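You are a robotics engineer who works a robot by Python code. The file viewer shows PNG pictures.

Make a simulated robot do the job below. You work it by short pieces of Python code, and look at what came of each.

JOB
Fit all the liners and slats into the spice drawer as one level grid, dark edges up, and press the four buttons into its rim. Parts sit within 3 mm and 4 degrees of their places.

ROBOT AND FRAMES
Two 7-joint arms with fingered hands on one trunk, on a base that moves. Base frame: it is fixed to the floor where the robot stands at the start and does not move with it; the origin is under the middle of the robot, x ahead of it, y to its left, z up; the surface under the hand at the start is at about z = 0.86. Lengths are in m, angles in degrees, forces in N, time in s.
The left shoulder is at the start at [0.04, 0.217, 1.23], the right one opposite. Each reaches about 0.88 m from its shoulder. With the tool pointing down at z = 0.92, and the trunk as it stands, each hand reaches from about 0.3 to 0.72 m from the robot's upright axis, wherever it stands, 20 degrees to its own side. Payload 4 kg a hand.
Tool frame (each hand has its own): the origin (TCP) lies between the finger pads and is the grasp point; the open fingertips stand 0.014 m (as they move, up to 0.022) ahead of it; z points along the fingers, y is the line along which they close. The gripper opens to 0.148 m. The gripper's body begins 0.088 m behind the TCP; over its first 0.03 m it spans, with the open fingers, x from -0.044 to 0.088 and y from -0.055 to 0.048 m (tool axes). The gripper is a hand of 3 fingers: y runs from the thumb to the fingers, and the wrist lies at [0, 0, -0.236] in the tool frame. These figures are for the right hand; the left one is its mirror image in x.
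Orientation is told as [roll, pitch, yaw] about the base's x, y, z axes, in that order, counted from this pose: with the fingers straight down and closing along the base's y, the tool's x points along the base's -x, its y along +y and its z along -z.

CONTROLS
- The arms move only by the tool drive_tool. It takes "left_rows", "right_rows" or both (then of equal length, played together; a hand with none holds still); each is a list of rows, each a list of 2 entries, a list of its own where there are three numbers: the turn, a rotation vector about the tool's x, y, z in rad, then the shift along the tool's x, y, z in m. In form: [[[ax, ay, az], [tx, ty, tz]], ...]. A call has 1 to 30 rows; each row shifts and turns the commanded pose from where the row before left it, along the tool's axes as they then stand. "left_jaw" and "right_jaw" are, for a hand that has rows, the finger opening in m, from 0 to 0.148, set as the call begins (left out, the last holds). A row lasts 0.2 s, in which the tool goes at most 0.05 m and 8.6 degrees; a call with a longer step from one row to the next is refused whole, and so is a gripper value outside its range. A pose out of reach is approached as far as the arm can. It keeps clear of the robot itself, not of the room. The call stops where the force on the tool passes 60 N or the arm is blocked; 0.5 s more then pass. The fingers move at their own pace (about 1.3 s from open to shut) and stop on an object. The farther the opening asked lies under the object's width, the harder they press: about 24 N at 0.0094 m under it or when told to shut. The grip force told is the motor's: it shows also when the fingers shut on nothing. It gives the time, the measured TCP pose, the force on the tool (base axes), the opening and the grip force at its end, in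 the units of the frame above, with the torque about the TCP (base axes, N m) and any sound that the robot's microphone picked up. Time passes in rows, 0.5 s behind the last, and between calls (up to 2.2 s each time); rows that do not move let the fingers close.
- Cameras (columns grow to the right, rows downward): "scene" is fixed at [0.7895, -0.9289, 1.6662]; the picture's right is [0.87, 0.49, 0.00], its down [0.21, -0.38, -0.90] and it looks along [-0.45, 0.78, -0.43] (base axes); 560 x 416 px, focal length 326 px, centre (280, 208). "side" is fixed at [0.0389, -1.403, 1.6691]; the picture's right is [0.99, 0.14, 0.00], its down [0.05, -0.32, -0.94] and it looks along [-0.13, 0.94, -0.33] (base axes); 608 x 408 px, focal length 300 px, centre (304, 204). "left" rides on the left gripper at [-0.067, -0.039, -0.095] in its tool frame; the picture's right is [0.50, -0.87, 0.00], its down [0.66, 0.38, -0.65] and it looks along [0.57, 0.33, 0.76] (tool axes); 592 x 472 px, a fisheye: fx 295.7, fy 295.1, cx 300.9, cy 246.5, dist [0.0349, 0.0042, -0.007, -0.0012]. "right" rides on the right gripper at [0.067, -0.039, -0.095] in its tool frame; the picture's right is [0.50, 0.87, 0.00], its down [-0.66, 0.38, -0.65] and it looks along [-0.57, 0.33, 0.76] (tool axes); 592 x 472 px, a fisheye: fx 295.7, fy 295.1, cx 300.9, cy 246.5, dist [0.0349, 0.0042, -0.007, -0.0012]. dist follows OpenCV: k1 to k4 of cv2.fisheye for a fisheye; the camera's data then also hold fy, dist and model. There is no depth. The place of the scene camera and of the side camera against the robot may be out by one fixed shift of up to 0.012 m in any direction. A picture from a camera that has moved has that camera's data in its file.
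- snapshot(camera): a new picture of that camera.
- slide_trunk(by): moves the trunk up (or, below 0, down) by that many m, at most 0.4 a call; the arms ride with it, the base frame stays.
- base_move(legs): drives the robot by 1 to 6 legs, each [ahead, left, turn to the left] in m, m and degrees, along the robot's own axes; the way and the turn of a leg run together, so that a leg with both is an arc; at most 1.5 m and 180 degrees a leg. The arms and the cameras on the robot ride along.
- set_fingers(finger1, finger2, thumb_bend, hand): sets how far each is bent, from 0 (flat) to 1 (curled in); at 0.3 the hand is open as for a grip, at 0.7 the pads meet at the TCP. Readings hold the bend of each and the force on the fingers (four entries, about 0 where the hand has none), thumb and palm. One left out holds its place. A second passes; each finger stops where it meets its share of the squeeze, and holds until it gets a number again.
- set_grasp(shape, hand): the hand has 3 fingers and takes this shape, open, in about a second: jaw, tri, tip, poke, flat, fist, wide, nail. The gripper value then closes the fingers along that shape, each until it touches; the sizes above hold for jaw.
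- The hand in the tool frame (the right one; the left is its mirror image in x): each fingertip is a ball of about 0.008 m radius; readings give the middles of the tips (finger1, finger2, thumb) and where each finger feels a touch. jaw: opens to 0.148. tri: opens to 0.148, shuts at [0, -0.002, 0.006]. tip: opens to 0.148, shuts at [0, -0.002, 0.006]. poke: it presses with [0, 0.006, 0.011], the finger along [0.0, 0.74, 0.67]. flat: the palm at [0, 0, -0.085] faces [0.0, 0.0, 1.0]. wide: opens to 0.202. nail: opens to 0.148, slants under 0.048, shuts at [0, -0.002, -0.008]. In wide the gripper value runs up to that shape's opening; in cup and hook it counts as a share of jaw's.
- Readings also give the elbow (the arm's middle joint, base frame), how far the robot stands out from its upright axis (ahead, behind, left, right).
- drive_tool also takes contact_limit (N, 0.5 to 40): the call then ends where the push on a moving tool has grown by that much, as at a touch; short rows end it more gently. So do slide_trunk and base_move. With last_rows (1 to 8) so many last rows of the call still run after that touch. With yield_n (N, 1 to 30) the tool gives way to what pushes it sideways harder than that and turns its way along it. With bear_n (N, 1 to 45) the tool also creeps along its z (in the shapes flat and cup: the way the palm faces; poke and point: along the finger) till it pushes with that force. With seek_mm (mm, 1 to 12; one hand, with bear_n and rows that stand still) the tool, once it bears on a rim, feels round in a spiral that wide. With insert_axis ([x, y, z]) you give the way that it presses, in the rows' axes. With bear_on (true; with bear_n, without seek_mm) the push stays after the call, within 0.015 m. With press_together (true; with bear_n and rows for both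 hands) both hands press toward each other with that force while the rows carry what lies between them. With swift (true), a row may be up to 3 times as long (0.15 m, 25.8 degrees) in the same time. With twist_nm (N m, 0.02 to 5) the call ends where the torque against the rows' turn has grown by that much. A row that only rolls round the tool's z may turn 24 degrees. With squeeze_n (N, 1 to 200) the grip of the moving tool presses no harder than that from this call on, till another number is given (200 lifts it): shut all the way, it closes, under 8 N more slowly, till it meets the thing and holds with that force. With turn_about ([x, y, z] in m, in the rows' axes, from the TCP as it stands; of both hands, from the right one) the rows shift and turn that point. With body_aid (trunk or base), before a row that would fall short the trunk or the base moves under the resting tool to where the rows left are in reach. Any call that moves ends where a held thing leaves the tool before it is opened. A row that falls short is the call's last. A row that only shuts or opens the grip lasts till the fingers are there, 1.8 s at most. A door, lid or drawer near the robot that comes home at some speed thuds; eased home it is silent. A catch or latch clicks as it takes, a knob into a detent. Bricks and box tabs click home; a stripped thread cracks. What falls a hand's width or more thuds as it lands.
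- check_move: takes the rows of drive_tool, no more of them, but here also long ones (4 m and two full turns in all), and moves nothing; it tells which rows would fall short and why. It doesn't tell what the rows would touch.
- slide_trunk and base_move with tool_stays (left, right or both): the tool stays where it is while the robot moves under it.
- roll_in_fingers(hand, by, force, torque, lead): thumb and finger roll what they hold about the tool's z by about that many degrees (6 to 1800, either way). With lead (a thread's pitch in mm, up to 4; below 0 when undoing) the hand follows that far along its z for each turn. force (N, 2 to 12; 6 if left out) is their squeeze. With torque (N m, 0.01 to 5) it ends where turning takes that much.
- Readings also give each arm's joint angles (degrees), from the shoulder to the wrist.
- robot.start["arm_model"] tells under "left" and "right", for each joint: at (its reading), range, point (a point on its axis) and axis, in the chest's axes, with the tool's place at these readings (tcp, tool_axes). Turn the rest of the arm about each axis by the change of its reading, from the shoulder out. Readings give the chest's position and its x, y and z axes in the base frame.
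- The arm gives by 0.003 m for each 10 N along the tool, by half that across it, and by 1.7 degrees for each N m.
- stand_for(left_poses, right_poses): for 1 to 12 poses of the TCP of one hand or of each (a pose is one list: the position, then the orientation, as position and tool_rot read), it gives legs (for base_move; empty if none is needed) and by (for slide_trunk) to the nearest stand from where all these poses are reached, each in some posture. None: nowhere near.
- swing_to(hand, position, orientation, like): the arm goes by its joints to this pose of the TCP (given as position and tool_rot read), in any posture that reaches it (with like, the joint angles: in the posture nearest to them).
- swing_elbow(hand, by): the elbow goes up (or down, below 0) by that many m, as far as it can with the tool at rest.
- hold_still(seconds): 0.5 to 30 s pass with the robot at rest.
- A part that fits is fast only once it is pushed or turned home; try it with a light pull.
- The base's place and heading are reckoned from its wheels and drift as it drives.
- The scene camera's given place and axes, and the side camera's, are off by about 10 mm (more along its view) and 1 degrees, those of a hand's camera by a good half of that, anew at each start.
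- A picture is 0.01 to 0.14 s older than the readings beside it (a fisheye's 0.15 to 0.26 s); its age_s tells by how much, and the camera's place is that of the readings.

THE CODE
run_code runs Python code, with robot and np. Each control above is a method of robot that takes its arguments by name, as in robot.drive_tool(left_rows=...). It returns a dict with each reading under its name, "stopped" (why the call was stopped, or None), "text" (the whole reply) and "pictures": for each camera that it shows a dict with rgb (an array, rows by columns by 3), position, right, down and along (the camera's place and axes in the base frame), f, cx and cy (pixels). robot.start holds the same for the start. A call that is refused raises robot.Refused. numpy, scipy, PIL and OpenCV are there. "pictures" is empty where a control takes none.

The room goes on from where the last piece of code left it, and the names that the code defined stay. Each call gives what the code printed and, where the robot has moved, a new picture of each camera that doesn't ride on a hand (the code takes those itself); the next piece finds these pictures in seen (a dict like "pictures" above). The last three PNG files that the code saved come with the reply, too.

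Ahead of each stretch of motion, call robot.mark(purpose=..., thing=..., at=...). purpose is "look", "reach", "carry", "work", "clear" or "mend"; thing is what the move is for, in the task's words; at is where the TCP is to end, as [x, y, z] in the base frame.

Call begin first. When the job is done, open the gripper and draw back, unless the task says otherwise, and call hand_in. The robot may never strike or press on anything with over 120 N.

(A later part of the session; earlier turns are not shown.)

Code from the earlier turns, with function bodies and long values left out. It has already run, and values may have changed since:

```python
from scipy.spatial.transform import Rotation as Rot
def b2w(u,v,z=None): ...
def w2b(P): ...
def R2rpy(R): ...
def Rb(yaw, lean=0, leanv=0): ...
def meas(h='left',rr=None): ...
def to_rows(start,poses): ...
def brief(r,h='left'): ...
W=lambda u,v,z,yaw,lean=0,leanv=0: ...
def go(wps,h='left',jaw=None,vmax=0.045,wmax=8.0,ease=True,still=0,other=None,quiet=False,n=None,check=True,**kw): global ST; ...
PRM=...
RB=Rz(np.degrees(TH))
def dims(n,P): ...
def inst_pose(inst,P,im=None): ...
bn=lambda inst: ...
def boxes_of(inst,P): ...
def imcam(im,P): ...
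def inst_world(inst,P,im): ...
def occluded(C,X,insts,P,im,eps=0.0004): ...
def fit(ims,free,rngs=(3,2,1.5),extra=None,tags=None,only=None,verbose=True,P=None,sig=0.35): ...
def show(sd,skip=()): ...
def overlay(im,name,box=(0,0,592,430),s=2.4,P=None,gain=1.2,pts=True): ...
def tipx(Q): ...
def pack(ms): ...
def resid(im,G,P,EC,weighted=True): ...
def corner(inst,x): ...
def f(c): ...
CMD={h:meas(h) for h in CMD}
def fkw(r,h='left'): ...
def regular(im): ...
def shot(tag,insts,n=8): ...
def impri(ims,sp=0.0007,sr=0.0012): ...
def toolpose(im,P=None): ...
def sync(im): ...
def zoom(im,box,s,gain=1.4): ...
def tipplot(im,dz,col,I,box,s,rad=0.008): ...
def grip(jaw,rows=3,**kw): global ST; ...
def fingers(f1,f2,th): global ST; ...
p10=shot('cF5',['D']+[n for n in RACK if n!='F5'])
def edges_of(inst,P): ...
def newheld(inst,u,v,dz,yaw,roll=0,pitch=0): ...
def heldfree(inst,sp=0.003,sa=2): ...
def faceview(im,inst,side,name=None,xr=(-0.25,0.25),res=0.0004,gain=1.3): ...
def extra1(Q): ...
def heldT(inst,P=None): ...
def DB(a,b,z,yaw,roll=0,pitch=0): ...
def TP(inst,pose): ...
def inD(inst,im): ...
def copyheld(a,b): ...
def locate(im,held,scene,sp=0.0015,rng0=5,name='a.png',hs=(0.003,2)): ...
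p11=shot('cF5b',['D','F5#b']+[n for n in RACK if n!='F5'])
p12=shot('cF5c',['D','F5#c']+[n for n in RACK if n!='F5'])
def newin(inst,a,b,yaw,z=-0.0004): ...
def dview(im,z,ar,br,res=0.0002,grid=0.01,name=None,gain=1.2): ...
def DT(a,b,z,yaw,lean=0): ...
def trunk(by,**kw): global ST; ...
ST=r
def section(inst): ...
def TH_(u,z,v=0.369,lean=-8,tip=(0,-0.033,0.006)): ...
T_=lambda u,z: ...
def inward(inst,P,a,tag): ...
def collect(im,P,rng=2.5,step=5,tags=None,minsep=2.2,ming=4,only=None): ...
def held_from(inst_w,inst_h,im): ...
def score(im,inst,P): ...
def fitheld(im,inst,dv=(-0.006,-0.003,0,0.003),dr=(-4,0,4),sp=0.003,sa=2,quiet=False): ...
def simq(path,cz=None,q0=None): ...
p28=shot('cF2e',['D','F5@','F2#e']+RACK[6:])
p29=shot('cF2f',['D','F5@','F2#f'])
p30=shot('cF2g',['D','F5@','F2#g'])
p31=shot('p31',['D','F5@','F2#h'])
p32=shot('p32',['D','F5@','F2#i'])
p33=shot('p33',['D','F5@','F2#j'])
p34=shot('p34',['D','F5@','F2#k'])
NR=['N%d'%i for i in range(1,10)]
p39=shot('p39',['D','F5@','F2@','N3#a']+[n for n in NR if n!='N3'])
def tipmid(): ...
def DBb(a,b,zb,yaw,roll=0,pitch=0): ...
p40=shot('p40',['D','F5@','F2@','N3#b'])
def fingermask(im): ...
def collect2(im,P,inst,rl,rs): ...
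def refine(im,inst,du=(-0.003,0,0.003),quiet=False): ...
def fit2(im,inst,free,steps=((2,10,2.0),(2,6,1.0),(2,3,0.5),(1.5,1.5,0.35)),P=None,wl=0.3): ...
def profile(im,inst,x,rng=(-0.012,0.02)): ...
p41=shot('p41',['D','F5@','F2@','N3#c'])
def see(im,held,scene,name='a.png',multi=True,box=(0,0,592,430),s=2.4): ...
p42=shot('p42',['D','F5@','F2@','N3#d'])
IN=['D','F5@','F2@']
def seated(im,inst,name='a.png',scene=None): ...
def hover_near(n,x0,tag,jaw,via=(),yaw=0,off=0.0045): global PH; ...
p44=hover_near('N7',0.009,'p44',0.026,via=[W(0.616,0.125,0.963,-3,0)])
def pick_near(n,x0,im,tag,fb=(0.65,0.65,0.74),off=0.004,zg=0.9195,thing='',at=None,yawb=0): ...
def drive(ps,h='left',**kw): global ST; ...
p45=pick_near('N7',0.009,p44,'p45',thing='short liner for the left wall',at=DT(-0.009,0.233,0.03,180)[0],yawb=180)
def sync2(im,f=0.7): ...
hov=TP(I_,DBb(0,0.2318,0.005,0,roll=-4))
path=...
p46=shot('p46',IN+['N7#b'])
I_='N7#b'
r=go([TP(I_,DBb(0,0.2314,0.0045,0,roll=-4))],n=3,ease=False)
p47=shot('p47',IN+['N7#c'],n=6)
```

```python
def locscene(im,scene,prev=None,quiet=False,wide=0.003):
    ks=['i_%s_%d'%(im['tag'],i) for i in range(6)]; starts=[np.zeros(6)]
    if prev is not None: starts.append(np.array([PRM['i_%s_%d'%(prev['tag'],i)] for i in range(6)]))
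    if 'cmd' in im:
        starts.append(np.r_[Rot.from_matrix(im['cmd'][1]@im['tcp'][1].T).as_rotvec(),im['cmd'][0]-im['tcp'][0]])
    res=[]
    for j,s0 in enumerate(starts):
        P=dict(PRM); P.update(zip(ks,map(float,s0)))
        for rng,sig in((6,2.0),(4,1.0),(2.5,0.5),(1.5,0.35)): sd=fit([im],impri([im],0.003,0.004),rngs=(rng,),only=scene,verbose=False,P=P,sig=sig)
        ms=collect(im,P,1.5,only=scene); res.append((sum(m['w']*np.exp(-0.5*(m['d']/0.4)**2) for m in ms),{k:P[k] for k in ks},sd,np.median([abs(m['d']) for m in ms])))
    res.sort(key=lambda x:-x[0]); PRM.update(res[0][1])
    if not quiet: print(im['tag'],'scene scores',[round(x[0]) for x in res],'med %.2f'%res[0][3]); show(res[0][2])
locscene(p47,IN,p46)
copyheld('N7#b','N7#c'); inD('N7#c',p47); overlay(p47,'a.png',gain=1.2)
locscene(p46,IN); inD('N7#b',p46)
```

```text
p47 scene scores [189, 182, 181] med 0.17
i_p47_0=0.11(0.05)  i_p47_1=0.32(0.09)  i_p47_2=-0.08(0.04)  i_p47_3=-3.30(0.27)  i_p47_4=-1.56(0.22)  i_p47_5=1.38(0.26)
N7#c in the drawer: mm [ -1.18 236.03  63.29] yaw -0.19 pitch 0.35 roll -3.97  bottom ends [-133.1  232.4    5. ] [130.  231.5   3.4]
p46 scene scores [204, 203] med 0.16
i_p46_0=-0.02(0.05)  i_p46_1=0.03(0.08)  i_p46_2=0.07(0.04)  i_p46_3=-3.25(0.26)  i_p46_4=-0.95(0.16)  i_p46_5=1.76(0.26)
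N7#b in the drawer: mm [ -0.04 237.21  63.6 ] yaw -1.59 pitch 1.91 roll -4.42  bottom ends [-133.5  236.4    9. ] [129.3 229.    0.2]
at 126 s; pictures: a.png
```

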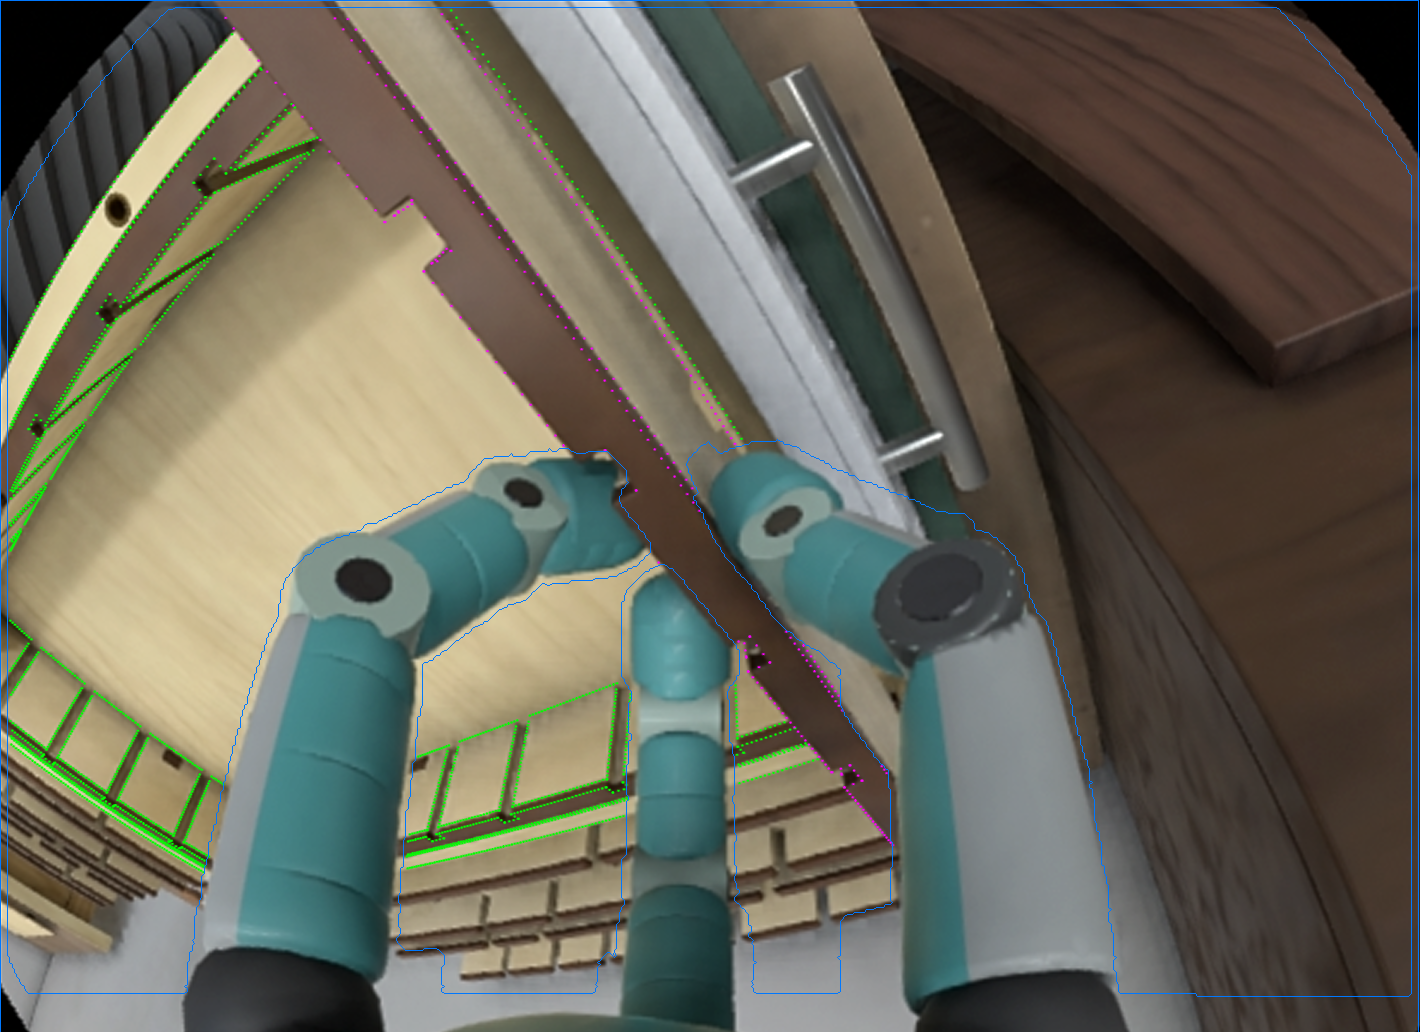

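```python
sync2(p47,0.9)
I_='N7#c'
a0=0.0002
path=[TP(I_,DBb(a0,0.2315,0.002,0,roll=-4)),TP(I_,DBb(a0,0.2315,-0.0012,0,roll=-4)),TP(I_,DBb(a0,0.2334,-0.002,0,roll=-4)),TP(I_,DBb(a0,0.2330,-0.006,0,roll=-3)),TP(I_,DBb(a0,0.2327,-0.012,0,roll=-1))]
r=go(path,vmax=0.0018,wmax=1,contact_limit=5,ease=False)
copyheld('N7#c','N7#d')
p48=shot('p48',IN+['N7#d'])
def see(im,held,scene,prev=None,name='a.png',multi=True,box=(0,0,592,430),s=2.4,hold=True):
    if multi: fitheld(im,held,dv=(-0.002,0,0.002),dr=(-4,0,4),quiet=True,sp=0.002,sa=1)
    locscene(im,scene,prev)
    if hold: refine(im,held,du=(-0.002,0,0.002))
    inD(held,im); overlay(im,name,box=box,s=s,gain=1.3)
see(p48,'N7#d',IN,p47,multi=False,hold=False); print(r['left_fingertips'])
```

```text
sync by [-1.1  0.5 -0.2] [ 0.03  0.32 -0.17]
t 128.2 stop=None  uvz [0.6079 0.5971 0.9787] rpy [  -2.5    3.5 -178.8]  err mm [ 2.9  1.  -0.9] deg [-0.04 -0.45  0.09]
   F [-0.6 -0.6 -1. ] M [-0.   -0.03  0.01] w 0.0107 gf 19.2 ff [9.6, 9.4, 0.0, 0.0, 19.2, 0.0] q [91.7, 128.8, -111.1, 88.3, -115.1, 78.4, 63.6] chest z 1.3277
   >> left joints allow a turn about the tool's z of: [240.0, -140.0]
p48 scene scores [186, 186, 186] med 0.18
i_p48_0=-0.70(0.05)  i_p48_1=-0.14(0.08)  i_p48_2=-0.06(0.04)  i_p48_3=-0.88(0.23)  i_p48_4=-0.34(0.12)  i_p48_5=3.35(0.22)
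N7#d in the drawer: mm [  1.64 234.43  49.03] yaw -0.02 pitch -0.49 roll -1.68  bottom ends [-129.4  232.7  -11.3] [133.7 232.6  -9. ]
[[-0.0119, 0.0083, 0.0062], [0.0111, 0.008, 0.0051], [-0.0007, -0.0139, 0.0088]]
at 128 s; pictures: scene, side, a.png
```

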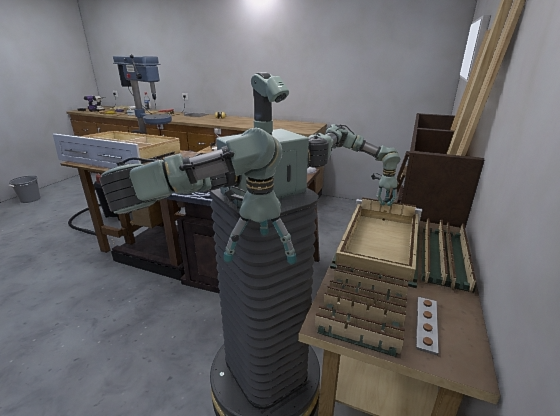

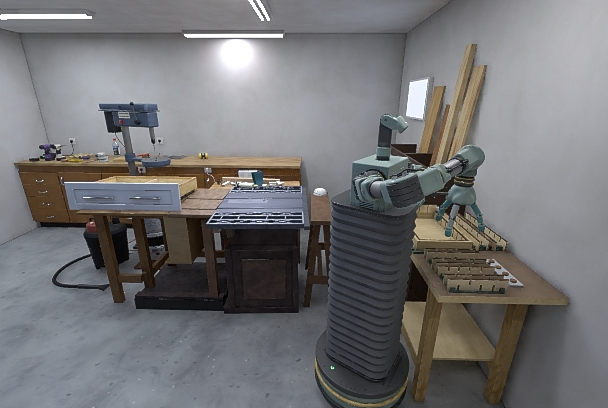

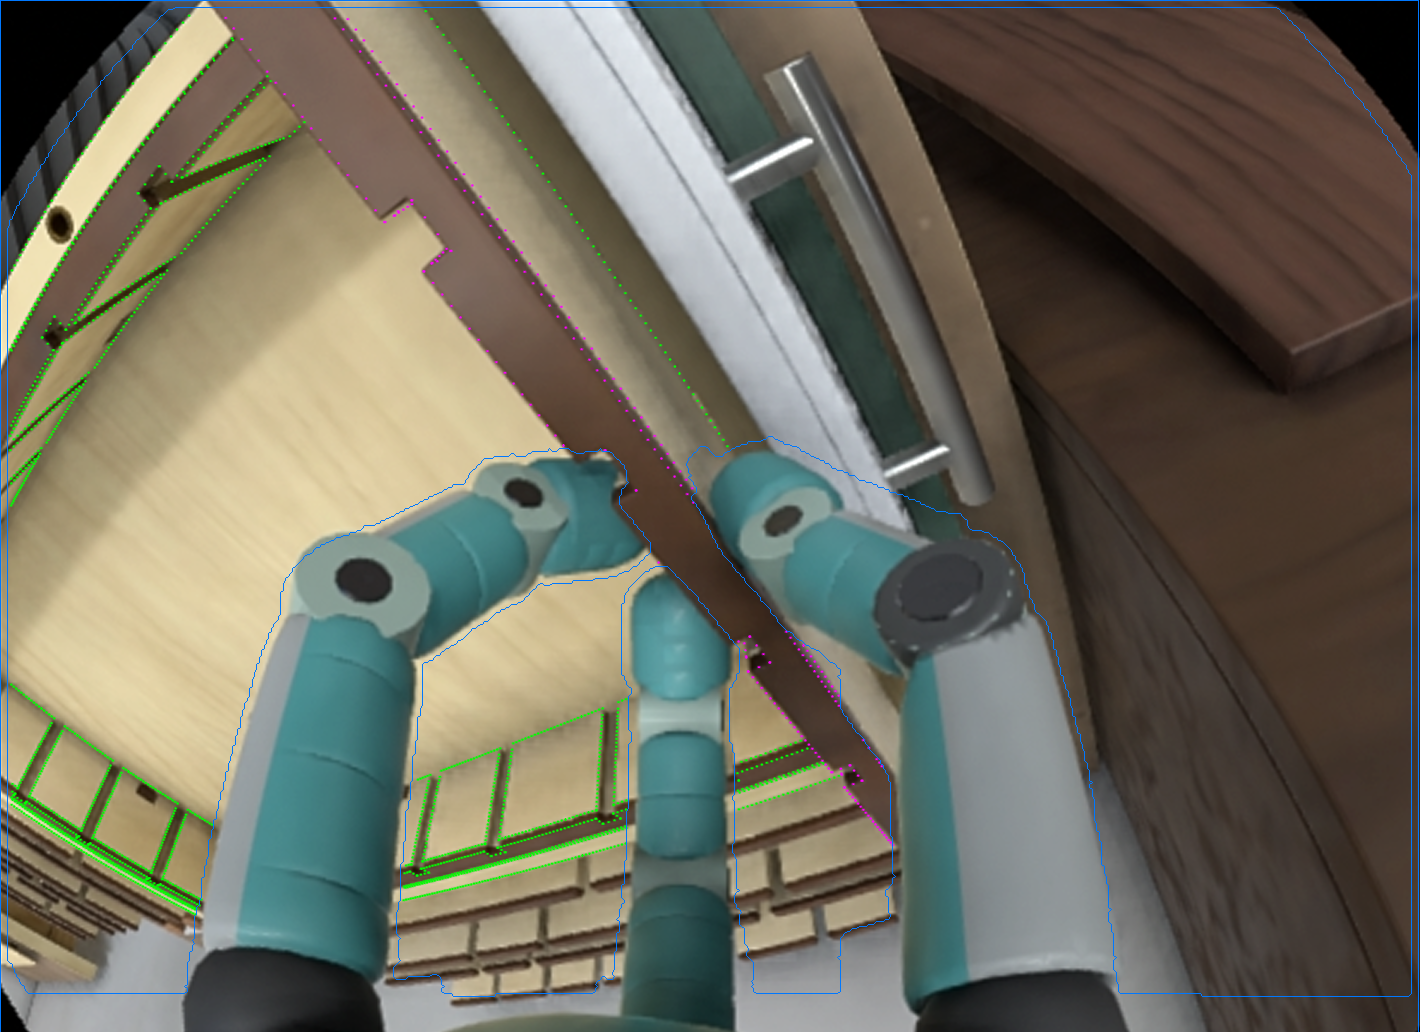

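```python
sync2(p48,0.6)
I_='N7#d'
tg=TP(I_,DBb(0,0.2327,-0.021,0,roll=0))
r=go([tg],vmax=0.004,wmax=1,contact_limit=4,ease=False)
robot.mark(purpose='clear',thing='short liner for the left wall',at=[float(x) for x in CMD['left'][0]])
r=grip(0.022,2)
newin('N7@',0,0.2327,0)
def seated(im,inst,prev=None,name='a.png',scene=None):
    locscene(im,scene or IN,prev)
    sd=fit([im],{inst+'_u':0.001,inst+'_v':0.001,inst+'_dz':0.004,inst+'_roll':1,inst+'_yaw':0.3,inst+'_pitch':1},rngs=(6,3,2,1.3),only=[inst]); show(sd); inD(inst,im); overlay(im,name,gain=1.3)
p49=shot('p49',IN+['N7@']); seated(p49,'N7@',p48)
```

```text
sync by [0.9 0.4 1.1] [-0.41 -0.29 -0.01]
t 129.3 stop=None  uvz [0.6073 0.5953 0.9691] rpy [  -4.1    3.2 -178.9]  err mm [ 2.5  0.2 -1.5] deg [ 0.55 -0.11  0.08]
   F [ 0.8  0.2 -1.1] M [0.06 0.   0.01] w 0.0106 gf 19.2 ff [9.5, 9.2, 0.0, 0.0, 19.6, 0.1] q [92.2, 128.6, -113.1, 89.5, -117.1, 76.8, 66.5] chest z 1.3277
   >> left joints allow a turn about the tool's z of: [240.0, -130.0]
t 130.9 stop=None  uvz [0.6067 0.5945 0.9695] rpy [  -4.1    3.2 -178.9]  err mm [ 1.9 -0.5 -1.1] deg [ 0.55 -0.11  0.08]
   F [-0.1  0.2  0.8] M [-0.01  0.   -0.02] w 0.0223 gf 0.1 ff [0.1, 0.0, 0.0, 0.1, 0.0, 0.1] q [92.2, 128.5, -113.2, 89.5, -117.1, 76.8, 66.6] chest z 1.3277
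   >> left joints allow a turn about the tool's z of: [240.0, -130.0]
   tips [[-0.0172, 0.0101, 0.0063], [0.016, 0.01, 0.0059], [0.0002, -0.0193, 0.0065]] touch None mean F [ 0.27  0.02 -0.22]
p49 scene scores [195, 195, 195] med 0.13
i_p49_0=-0.00(0.05)  i_p49_1=0.00(0.09)  i_p49_2=0.08(0.04)  i_p49_3=-1.74(0.24)  i_p49_4=-1.45(0.22)  i_p49_5=0.55(0.18)
p49 9 median |r| 0.27 px
N7@_u=616.36(1.00)  N7@_v=597.23(0.77)  N7@_dz=934.55(2.63)  N7@_roll=-0.01(1.00)  N7@_yaw=-0.48(0.23)  N7@_pitch=-0.55(0.78)
N7@ in the drawer: mm [ -0.   232.24   1.77] yaw -0.17 pitch -0.55 roll -0.01  bottom ends [-131.   232.6  -58.7] [132.1 231.8 -56.2]
at 131 s; pictures: scene, side, a.png
```

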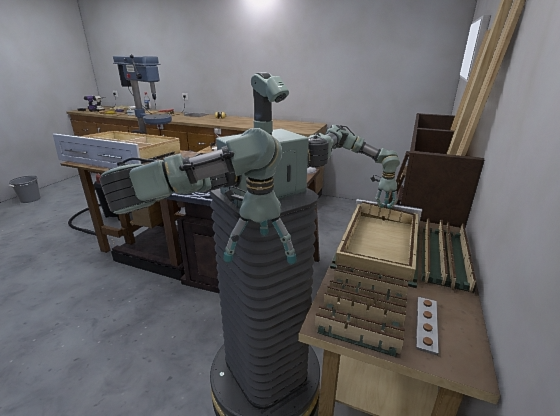

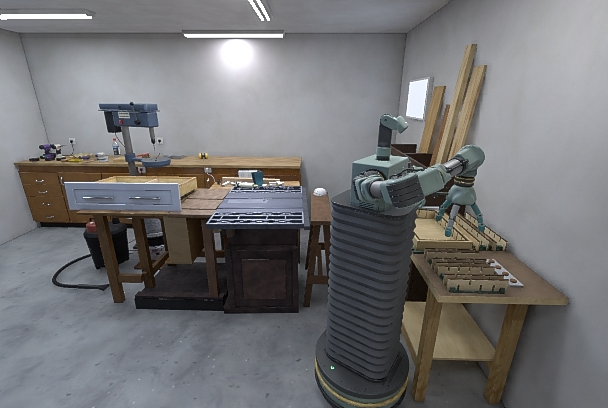

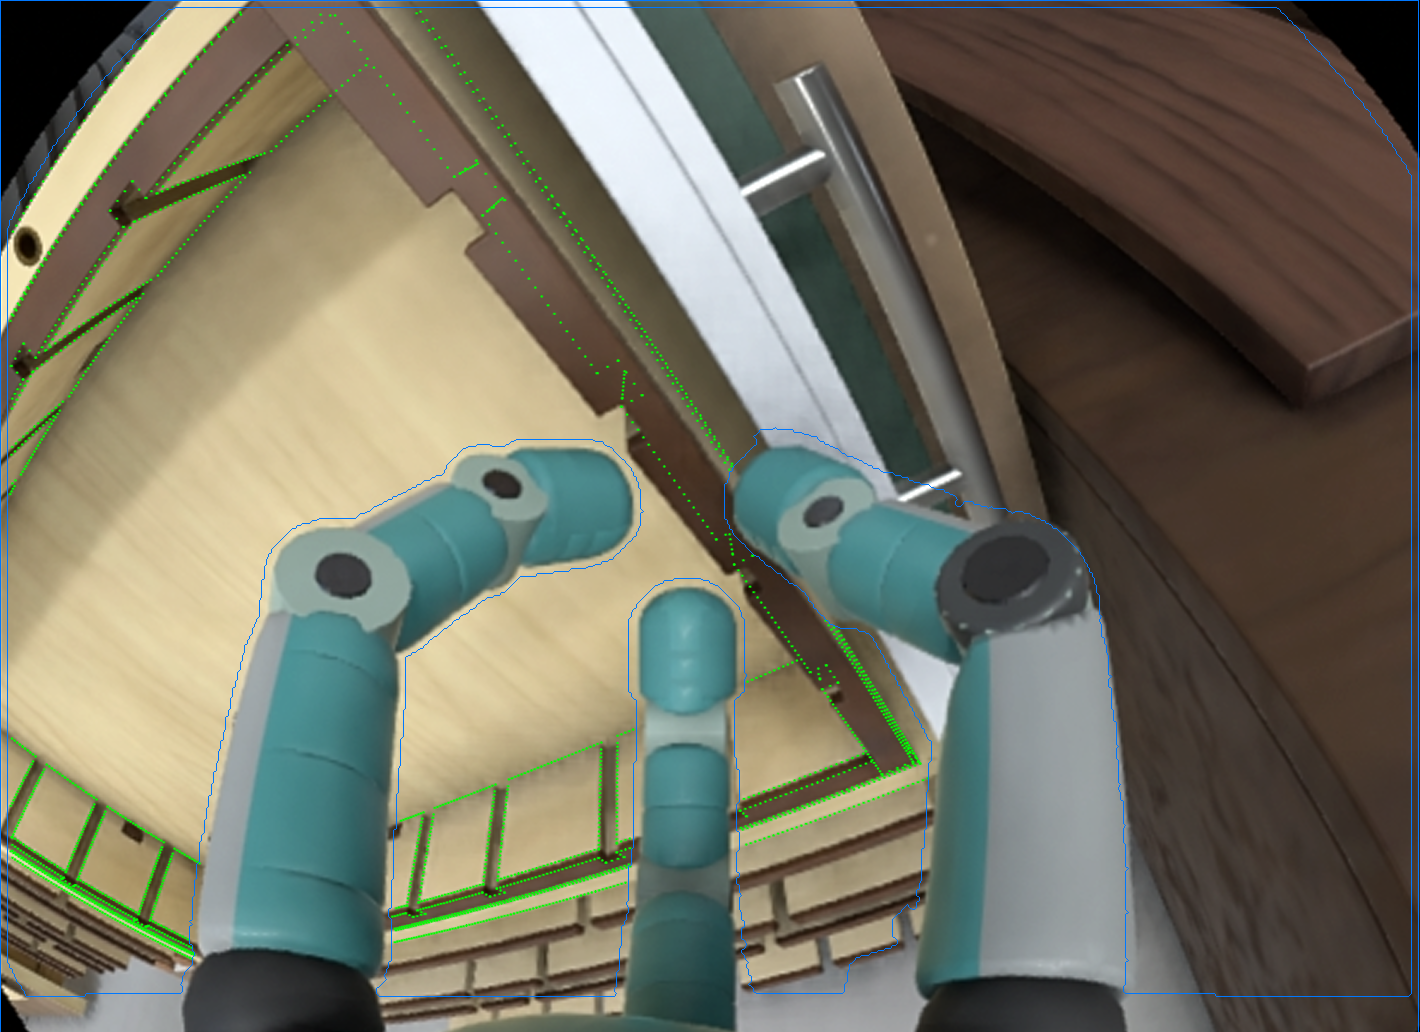

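```python
def fit_askew(im,inst,a,b,yaw,pitches=(-6,-4,-2,0,2,4,6)):
    L,T=dims(bn(inst),PRM); res=[]
    for pt in pitches:
        newin(inst,a,b,yaw,z=-0.0006+L/2*abs(np.sin(np.radians(pt)))); P=dict(PRM); P[inst+'_pitch']=pt
        fr={inst+'_u':0.002 if yaw%180==0 else 0.0004,inst+'_v':0.002 if yaw%180 else 0.0004,inst+'_dz':0.006,inst+'_roll':0.5,inst+'_yaw':0.15,inst+'_pitch':2}
        try:
            for rng,sig in((8,2.0),(4,1.0),(2,0.4)): sd=fit([im],fr,rngs=(rng,),only=[inst],verbose=False,P=P,sig=sig)
        except Exception as e: continue
        res.append((score(im,inst,P),{k:P[k] for k in fr}))
    res.sort(key=lambda x:-x[0]); PRM.update(res[0][1]); print([round(x[0]) for x in res]); return inD(inst,im)
fit_askew(p49,'N7@',0,0.2327,0,(2,4,6,8)); overlay(p49,'a.png',gain=1.3)
o,R=inst_pose('D',PRM); print(R.T@(toolpose(p49)[0]-o))
```

```text
[88, 88, 87, 78]
N7@ in the drawer: mm [  1.87 232.63  14.8 ] yaw 0.34 pitch 4.84 roll 0.22  bottom ends [-134.2  232.   -33.1] [127.9 233.6 -55.3]
[-0.0115  0.2288  0.0365]
at 131 s; pictures: a.png
```

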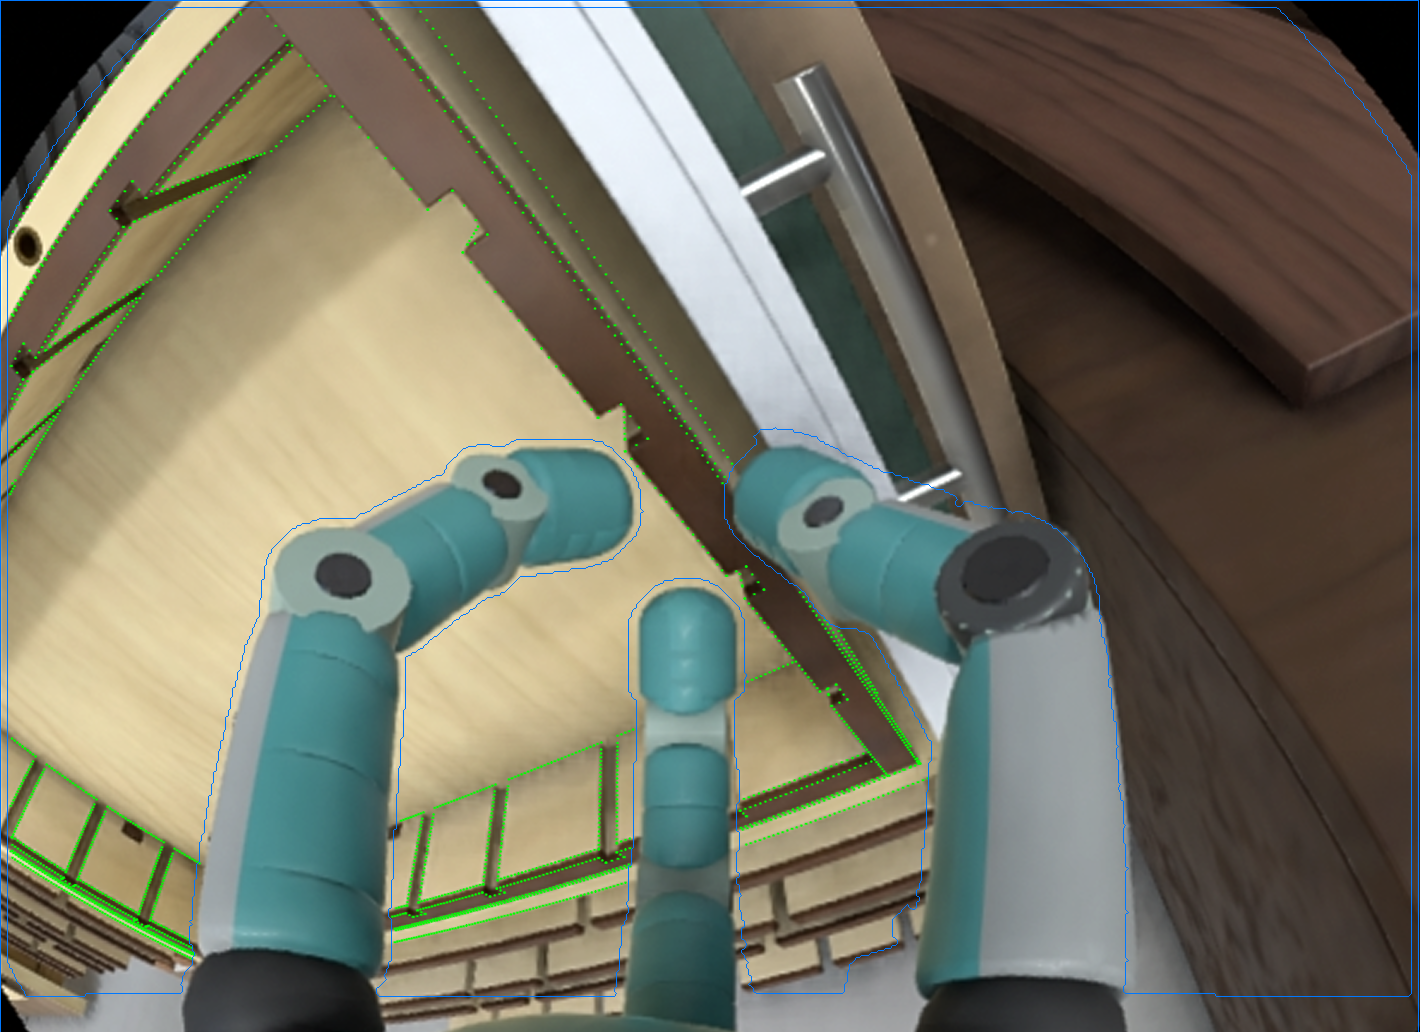

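```python
sync2(p49,0.8)
oD,RD=inst_pose('D',PRM)
def tip_at(a,b,z,R,tip):
    """tool pose that puts the lowest point of a fingertip (tool coords of its middle) at a,b,z of the drawer"""
    oD,RD=inst_pose('D',PRM); return oD+RD@np.array([a,b,z+0.008])-R@np.array(tip),R
th=np.array(ST['left_fingertips'][2]); Rp=Rb(180,0,4.5); print(R2rpy(RB.T@Rp),R2rpy(RB.T@CMD['left'][1]))
e=tip_at(-0.062,0.2325,-0.002,Rp,th)
robot.mark(purpose='work',thing='short liner for the left wall',at=[float(x) for x in e[0]])
r=go([tip_at(-0.025,0.238,0.030,Rp,th),tip_at(-0.062,0.2325,0.028,Rp,th)],vmax=0.025)
r=go([e],vmax=0.005,contact_limit=10,ease=False); print(r.get('left_touch'))
p50=shot('p50',IN+['N7@']); locscene(p50,IN,p49); fit_askew(p50,'N7@',0,0.2327,0,(0,2)); overlay(p50,'a.png',gain=1.3)
```

```text
sync by [-0. -1. -1.] [ 0.45 -0.03  0.1 ]
[ -4.5   0.  180. ] [  -3.9975    3.1167 -178.8736]
t 132.2 stop=None  uvz [0.5563 0.5797 0.9732] rpy [ -4.4   0.1 179.9]  err mm [ 2.1  1.6 -0.5] deg [-0.1 -0.1 -0.1]
   F [-0.7  0.3  0.2] M [ 0.02  0.02 -0.03] w 0.0222 gf 0.1 ff [0.0, 0.0, 0.0, 0.0, 0.0, 0.0] q [88.4, 134.2, -112.5, 98.7, -119.6, 78.3, 68.5] chest z 1.3269
   >> left joints allow a turn about the tool's z of: [250.0, -130.0]
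t 133.5 stop=stopped in row 4 (left hand): the force on the tool changed by as much as was asked; the commanded pose now lies on the row's line, as far along as the tool got  uvz [0.5574 0.5792 0.9659] rpy [ -4.8   0.1 179.9]  err mm [ 3.3  1.2 22.2] deg [ 0.3 -0.1 -0.1]
   F [-0.2  0.4  0.1] M [-0.01  0.    0.  ] w 0.0226 gf 0.0 ff [0.0, 0.0, 0.0, 0.0, 0.1, 0.0] q [88.9, 133.8, -113.7, 98.5, -120.0, 77.2, 69.5] chest z 1.3257
   >> left joints allow a turn about the tool's z of: [250.0, -130.0]
   >> stopped in row 4 (left hand): the force on the tool changed by as much as was asked; the commanded pose now lies on the row's line, as far along as the tool got
None
p50 scene scores [215, 215, 215] med 0.17
i_p50_0=0.05(0.05)  i_p50_1=0.11(0.11)  i_p50_2=-0.02(0.03)  i_p50_3=-1.98(0.17)  i_p50_4=0.77(0.08)  i_p50_5=1.28(0.39)
[38, 36]
N7@ in the drawer: mm [  0.28 233.16   3.78] yaw -0.05 pitch 2.76 roll 0.05  bottom ends [-133.9  233.3  -49. ] [128.8 233.1 -61.7]
at 133 s; pictures: scene, side, a.png
```

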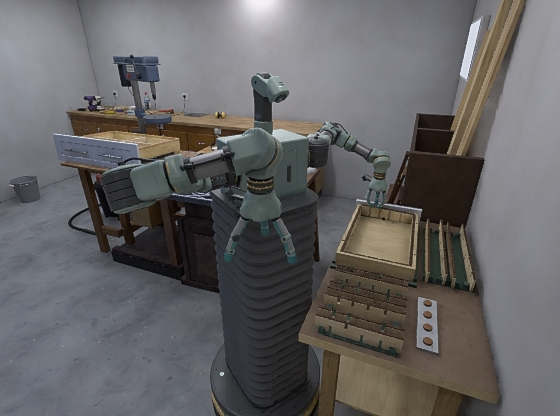

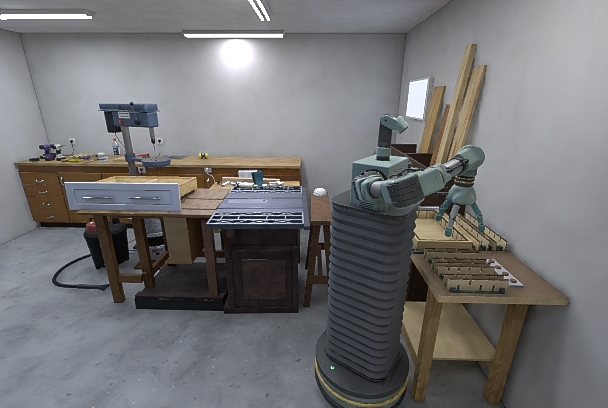

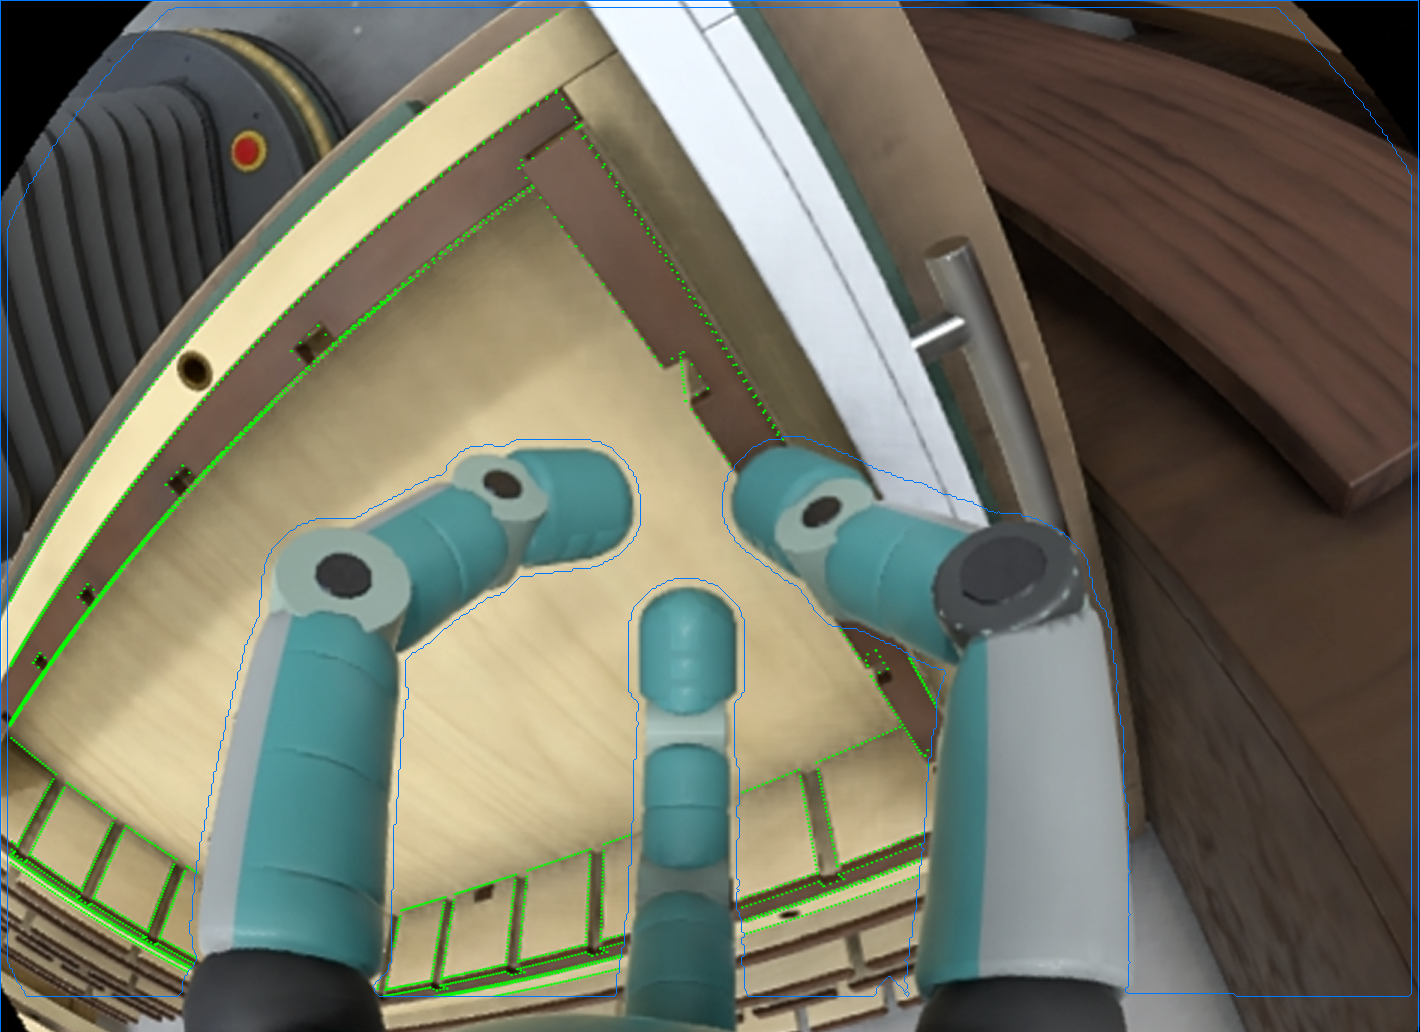

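```python
fit_askew(p50,'N7@',0,0.2327,0,(0.5,1,1.5,2,3))
sync2(p50,0.8)
r=go([e],vmax=0.004,contact_limit=15,ease=False); print(r.get('left_touch'))
p51=shot('p51',IN+['N7@']); locscene(p51,IN,p50); fit_askew(p51,'N7@',0,0.2327,0,(0,1,2)); overlay(p51,'a.png',gain=1.3)
print(RD.T@(toolpose(p51)[0]+toolpose(p51)[1]@np.array(r['left_fingertips'][2])-oD))
```

```text
[38, 38, 37, 37, 37]
N7@ in the drawer: mm [  0.32 233.21   4.06] yaw -0.02 pitch 2.57 roll 0.06  bottom ends [-133.7  233.3  -49.2] [129.1 233.2 -61. ]
sync by [-1.4  1.3  1. ] [ 0.02  0.1  -0.04]
t 135.1 stop=None  uvz [0.5548 0.5764 0.9462] rpy [  -4.5    0.3 -180. ]  err mm [ 0.6 -1.6  2.5] deg [ 0.  -0.3  0. ]
   F [0.4 1.3 3.9] M [ 0.12 -0.   -0.02] w 0.0223 gf 0.1 ff [0.0, 0.0, 0.1, 0.1, 4.0, 0.0] q [91.5, 133.5, -117.7, 97.5, -120.7, 74.7, 70.7] chest z 1.3255
   >> left joints allow a turn about the tool's z of: [250.0, -130.0]
[None, None, [-0.0022, -0.0199, 0.0146]]
p51 scene scores [257, 257, 256] med 0.14
i_p51_0=-0.16(0.05)  i_p51_1=0.02(0.05)  i_p51_2=0.12(0.03)  i_p51_3=-2.03(0.05)  i_p51_4=-0.34(0.17)  i_p51_5=0.97(0.19)
[40, 40, 40]
N7@ in the drawer: mm [ -0.87 232.55  -1.14] yaw 0.11 pitch 0.21 roll 0.13  bottom ends [-132.6  232.4  -59.9] [130.4 232.9 -60.8]
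[-0.0643  0.2308  0.0085]
at 135 s; pictures: scene, side, a.png
```

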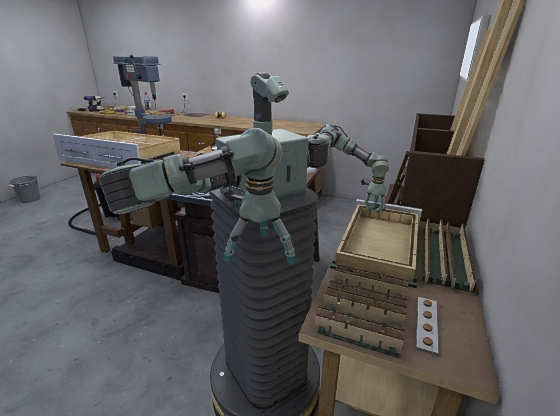

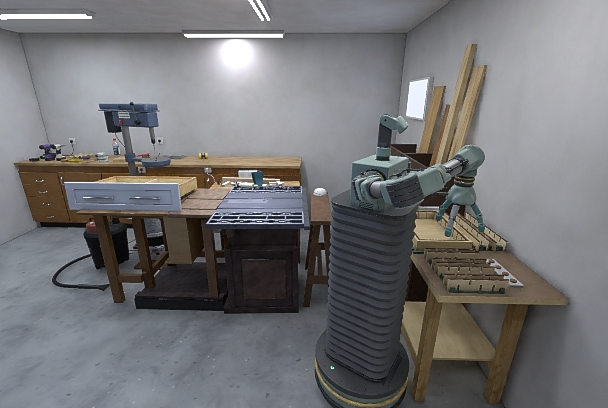

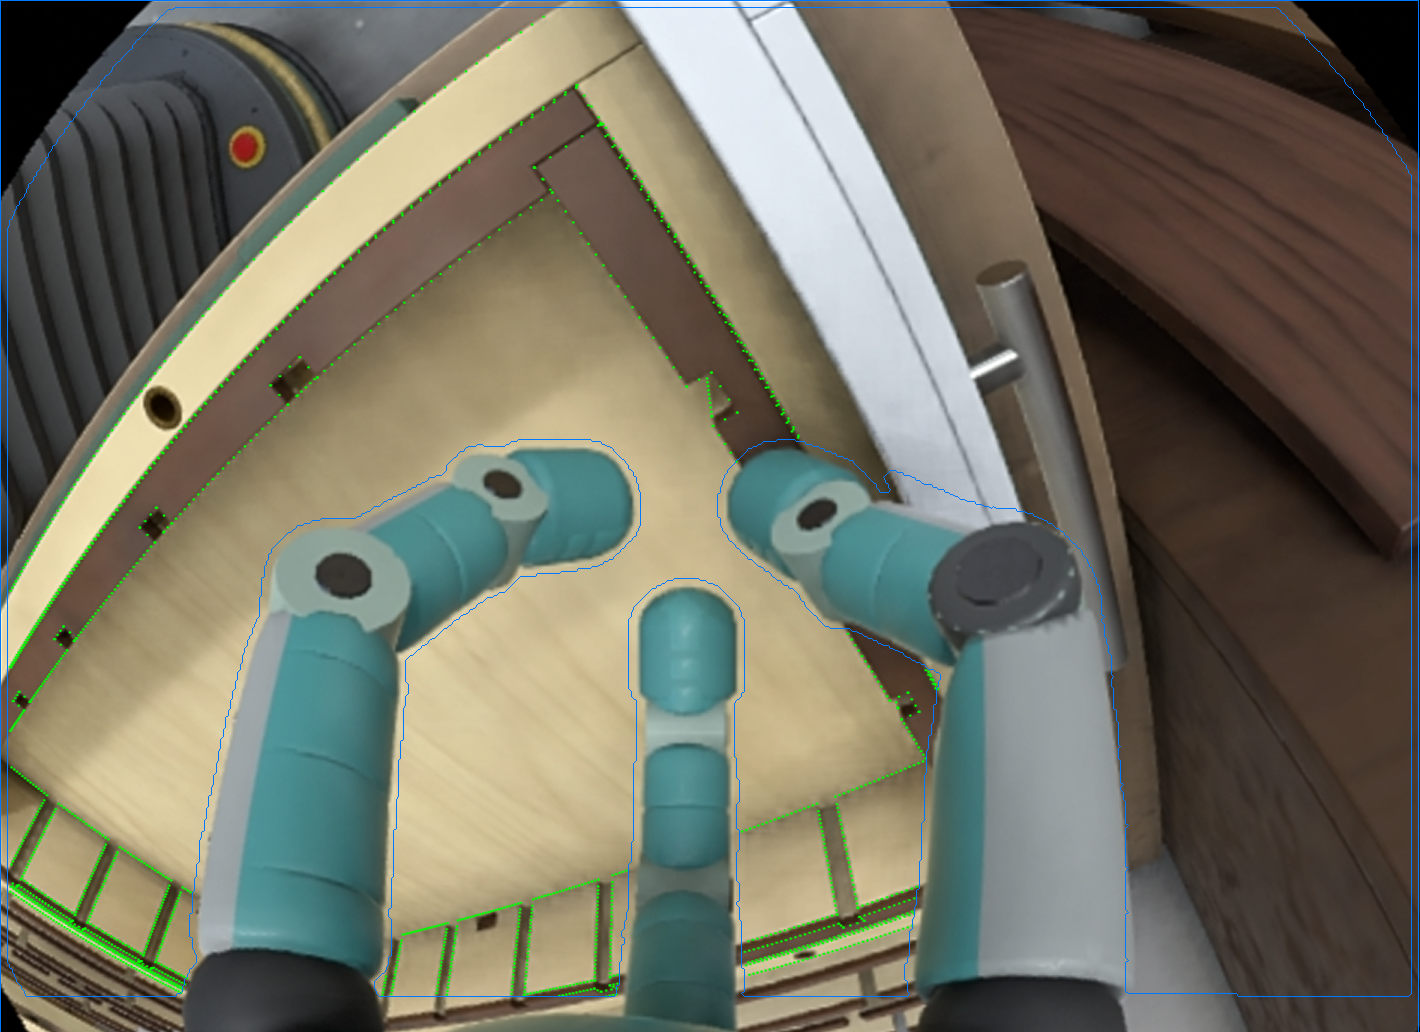

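```python
PRM['N7@_pitch']=0; PRM['N7@_roll']=0; PRM['N7@_dz']=0.932; PRM['N7@_yaw']=PRM['D_yaw']; IN.append('N7@')
for im in (p10,p11,p12,p28,p29,p30,p31,p32,p33,p34,p39,p40,p41,p42,p45,p46,p47,p48):
    rd=im.get('rd')
    if rd: print(im['tag'],rd['time_s'],rd['left_bend'],rd['left_fingertips'],[rd['left_finger forces'][i] for i in(0,1,4)],rd['left_gripper_force'])
```

```text
cF5 26.9 [0.6, 0.62, 0.7] [[-0.0227, 0.0079, 0.0085], [0.0198, 0.009, 0.0077], [0.0003, -0.0134, 0.0102]] [5.6, 6.5, 12.2] 11.4
cF5b 29.6 [0.6, 0.62, 0.7] [[-0.0227, 0.0079, 0.0085], [0.0198, 0.009, 0.0077], [0.0003, -0.0134, 0.0102]] [5.5, 6.6, 12.1] 12.3
cF5c 33.8 [0.6, 0.62, 0.7] [[-0.0227, 0.0079, 0.0085], [0.0198, 0.009, 0.0077], [-0.0004, -0.0137, 0.0107]] [5.8, 7.0, 15.8] 14.4
cF2e 75.3 [0.65, 0.65, 0.7] [[-0.0152, 0.009, 0.0045], [0.015, 0.0074, 0.0066], [-0.0003, -0.0131, 0.0086]] [7.9, 7.7, 15.5] 15.5
cF2f 76.6 [0.65, 0.65, 0.7] [[-0.0152, 0.009, 0.0045], [0.015, 0.0074, 0.0066], [-0.0003, -0.0131, 0.0086]] [7.8, 7.6, 15.4] 15.7
cF2g 79.5 [0.66, 0.65, 0.7] [[-0.0151, 0.0078, 0.0052], [0.015, 0.0074, 0.0066], [-0.0002, -0.015, 0.0089]] [7.8, 7.2, 16.0] 15.7
p31 80.8 [0.66, 0.65, 0.7] [[-0.0149, 0.008, 0.0059], [0.015, 0.0074, 0.0066], [0.0003, -0.0154, 0.0096]] [7.5, 7.6, 15.9] 15.5
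p32 82.3 [0.64, 0.63, 0.7] [[-0.0138, 0.0137, 0.0065], [0.0157, 0.0134, 0.007], [-0.0009, -0.0095, 0.0081]] [9.7, 2.9, 8.8] 10.7
p33 84.2 [0.65, 0.65, 0.7] [[-0.0157, 0.0072, 0.005], [0.0153, 0.0083, 0.0062], [0.0004, -0.0142, 0.0089]] [7.3, 7.5, 16.9] 16.1
p34 85.1 [0.65, 0.65, 0.7] [[-0.0157, 0.0072, 0.005], [0.0149, 0.0071, 0.0062], [-0.0006, -0.0158, 0.01]] [6.9, 7.2, 17.3] 15.8
p39 101.7 [0.64, 0.64, 0.7] [[-0.0167, 0.0105, 0.0064], [0.0156, 0.0103, 0.0071], [-0.0002, -0.0105, 0.0077]] [9.6, 9.0, 17.3] 18.5
p40 105.4 [0.65, 0.64, 0.7] [[-0.0158, 0.01, 0.0056], [0.016, 0.0088, 0.0067], [0.0004, -0.0127, 0.0079]] [10.4, 8.9, 17.7] 18.7
p41 106.8 [0.65, 0.64, 0.7] [[-0.0158, 0.01, 0.0056], [0.016, 0.0088, 0.0067], [0.0004, -0.0127, 0.0079]] [10.5, 8.9, 17.5] 18.5
p42 109.4 [0.65, 0.64, 0.7] [[-0.0158, 0.01, 0.0056], [0.016, 0.0088, 0.0067], [0.0004, -0.0127, 0.0079]] [10.7, 8.9, 17.4] 18.7
p45 119.1 [0.65, 0.66, 0.7] [[-0.0154, 0.0087, 0.0054], [0.0138, 0.0084, 0.0063], [-0.0007, -0.0139, 0.0088]] [9.3, 9.5, 18.9] 19.4
p46 124.8 [0.67, 0.67, 0.69] [[-0.0119, 0.0083, 0.0062], [0.0111, 0.008, 0.0051], [-0.0007, -0.0139, 0.0088]] [9.4, 9.7, 19.2] 19.1
p47 125.6 [0.67, 0.67, 0.69] [[-0.0119, 0.0083, 0.0062], [0.0111, 0.008, 0.0051], [-0.0007, -0.0139, 0.0088]] [9.4, 9.7, 19.2] 18.9
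p48 128.2 [0.67, 0.67, 0.69] [[-0.0119, 0.0083, 0.0062], [0.0111, 0.008, 0.0051], [-0.0007, -0.0139, 0.0088]] [9.6, 9.4, 19.2] 19.2
at 135 s; pictures: none, as the robot has not moved
```

```python
sync2(p51,0.5)
def hover_near(n,x0,tag,jaw,via=(),yaw=0,off=0.003,prev=None):
    tgt=W(PRM[n+'_u']+x0,PRM[n+'_v']+off,0.947,yaw-0.15)
    r=go(list(via)+[W(PRM[n+'_u']+x0,PRM[n+'_v']+off+0.015,0.962,yaw),tgt],jaw=jaw)
    im=shot(tag,IN+NR); rackfit(im,n,prev); print(ST['left_fingertips']); return im
def rackfit(im,n,prev=None,group=None,key='_v'):
    group=group or NR
    locscene(im,IN+[m for m in group],prev,quiet=True)
    for m in group:
        if abs(PRM[m+key]-PRM[n+key])<0.08:
            res=[]; sgn=1 if abs(PRM[m+'_yaw']%360-(0 if key=='_v' else 270))<45 or abs(PRM[m+'_yaw']%360-360)<45 else -1
            foot=PRM[m+key]+sgn*0.059*np.sin(np.radians(PRM[m+'_roll']))
            for ro in(-4.5,-2,0,2,4.5):
                P=dict(PRM); P[m+'_roll']=ro; P[m+key]=foot-sgn*0.059*np.sin(np.radians(ro))
                try: fit([im],{m+key:0.002,m+'_roll':2},rngs=(4,2),only=[m],verbose=False,P=P); res.append((score(im,m,P),P[m+key],P[m+'_roll']))
                except Exception as e: pass
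            if res: b=max(res); PRM[m+key],PRM[m+'_roll']=b[1:]
    locscene(im,IN+group,im)
    print(' '.join('%s %.1f roll %.1f;'%(m,PRM[m+key]*1e3,PRM[m+'_roll']) for m in group)); overlay(im,'a.png',gain=1.4)
PRM['N4_v']=-0.130; PRM['N4_roll']=-2.5
robot.mark(purpose='reach',thing='short slat with four upper slots',at=[float(x) for x in b2w(0.604,-0.127,0.92)])
p52=hover_near('N4',-0.009,'p52',0.022,via=[W(0.56,0.57,0.965,180,0,3),W(0.60,0.48,0.985,155),W(0.635,0.32,0.99,105),W(0.64,0.16,0.99,55),W(0.62,-0.04,0.985,8)])
```

```text
sync by [-0.9 -1.   1.2] [-0.07 -0.11  0.05]
t 141.3 stop=None  uvz [ 0.6044 -0.1276  0.9496] rpy [-0.2  0.   0.1]  err mm [ 0.2 -0.6  2.6] deg [-0.2   0.    0.25]
   F [ 0.3 -0.1  0. ] M [0.01 0.03 0.  ] w 0.0223 gf 0.0 ff [0.0, 0.0, 0.0, 0.1, 0.1, 0.0] q [80.0, 33.0, -103.5, 113.2, -132.7, 90.5, 0.6] chest z 1.3232
   >> left joints allow a turn about the tool's z of: [190.0, -200.0]
p52 scene scores [830, 830, 830] med 0.15
i_p52_0=-0.19(0.02)  i_p52_1=-0.10(0.03)  i_p52_2=0.19(0.02)  i_p52_3=0.10(0.08)  i_p52_4=-0.63(0.03)  i_p52_5=0.91(0.04)
N1 -240.7 roll 0.1; N2 -204.6 roll 0.0; N4 -132.6 roll -0.2; N5 -96.6 roll 0.1; N6 -60.7 roll 0.7; N8 11.0 roll -0.2; N9 46.8 roll -0.7;
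[[-0.0172, 0.0101, 0.0063], [0.017, 0.0098, 0.0065], [-0.0004, -0.0196, 0.0063]]
at 141 s; pictures: scene, side, a.png
```

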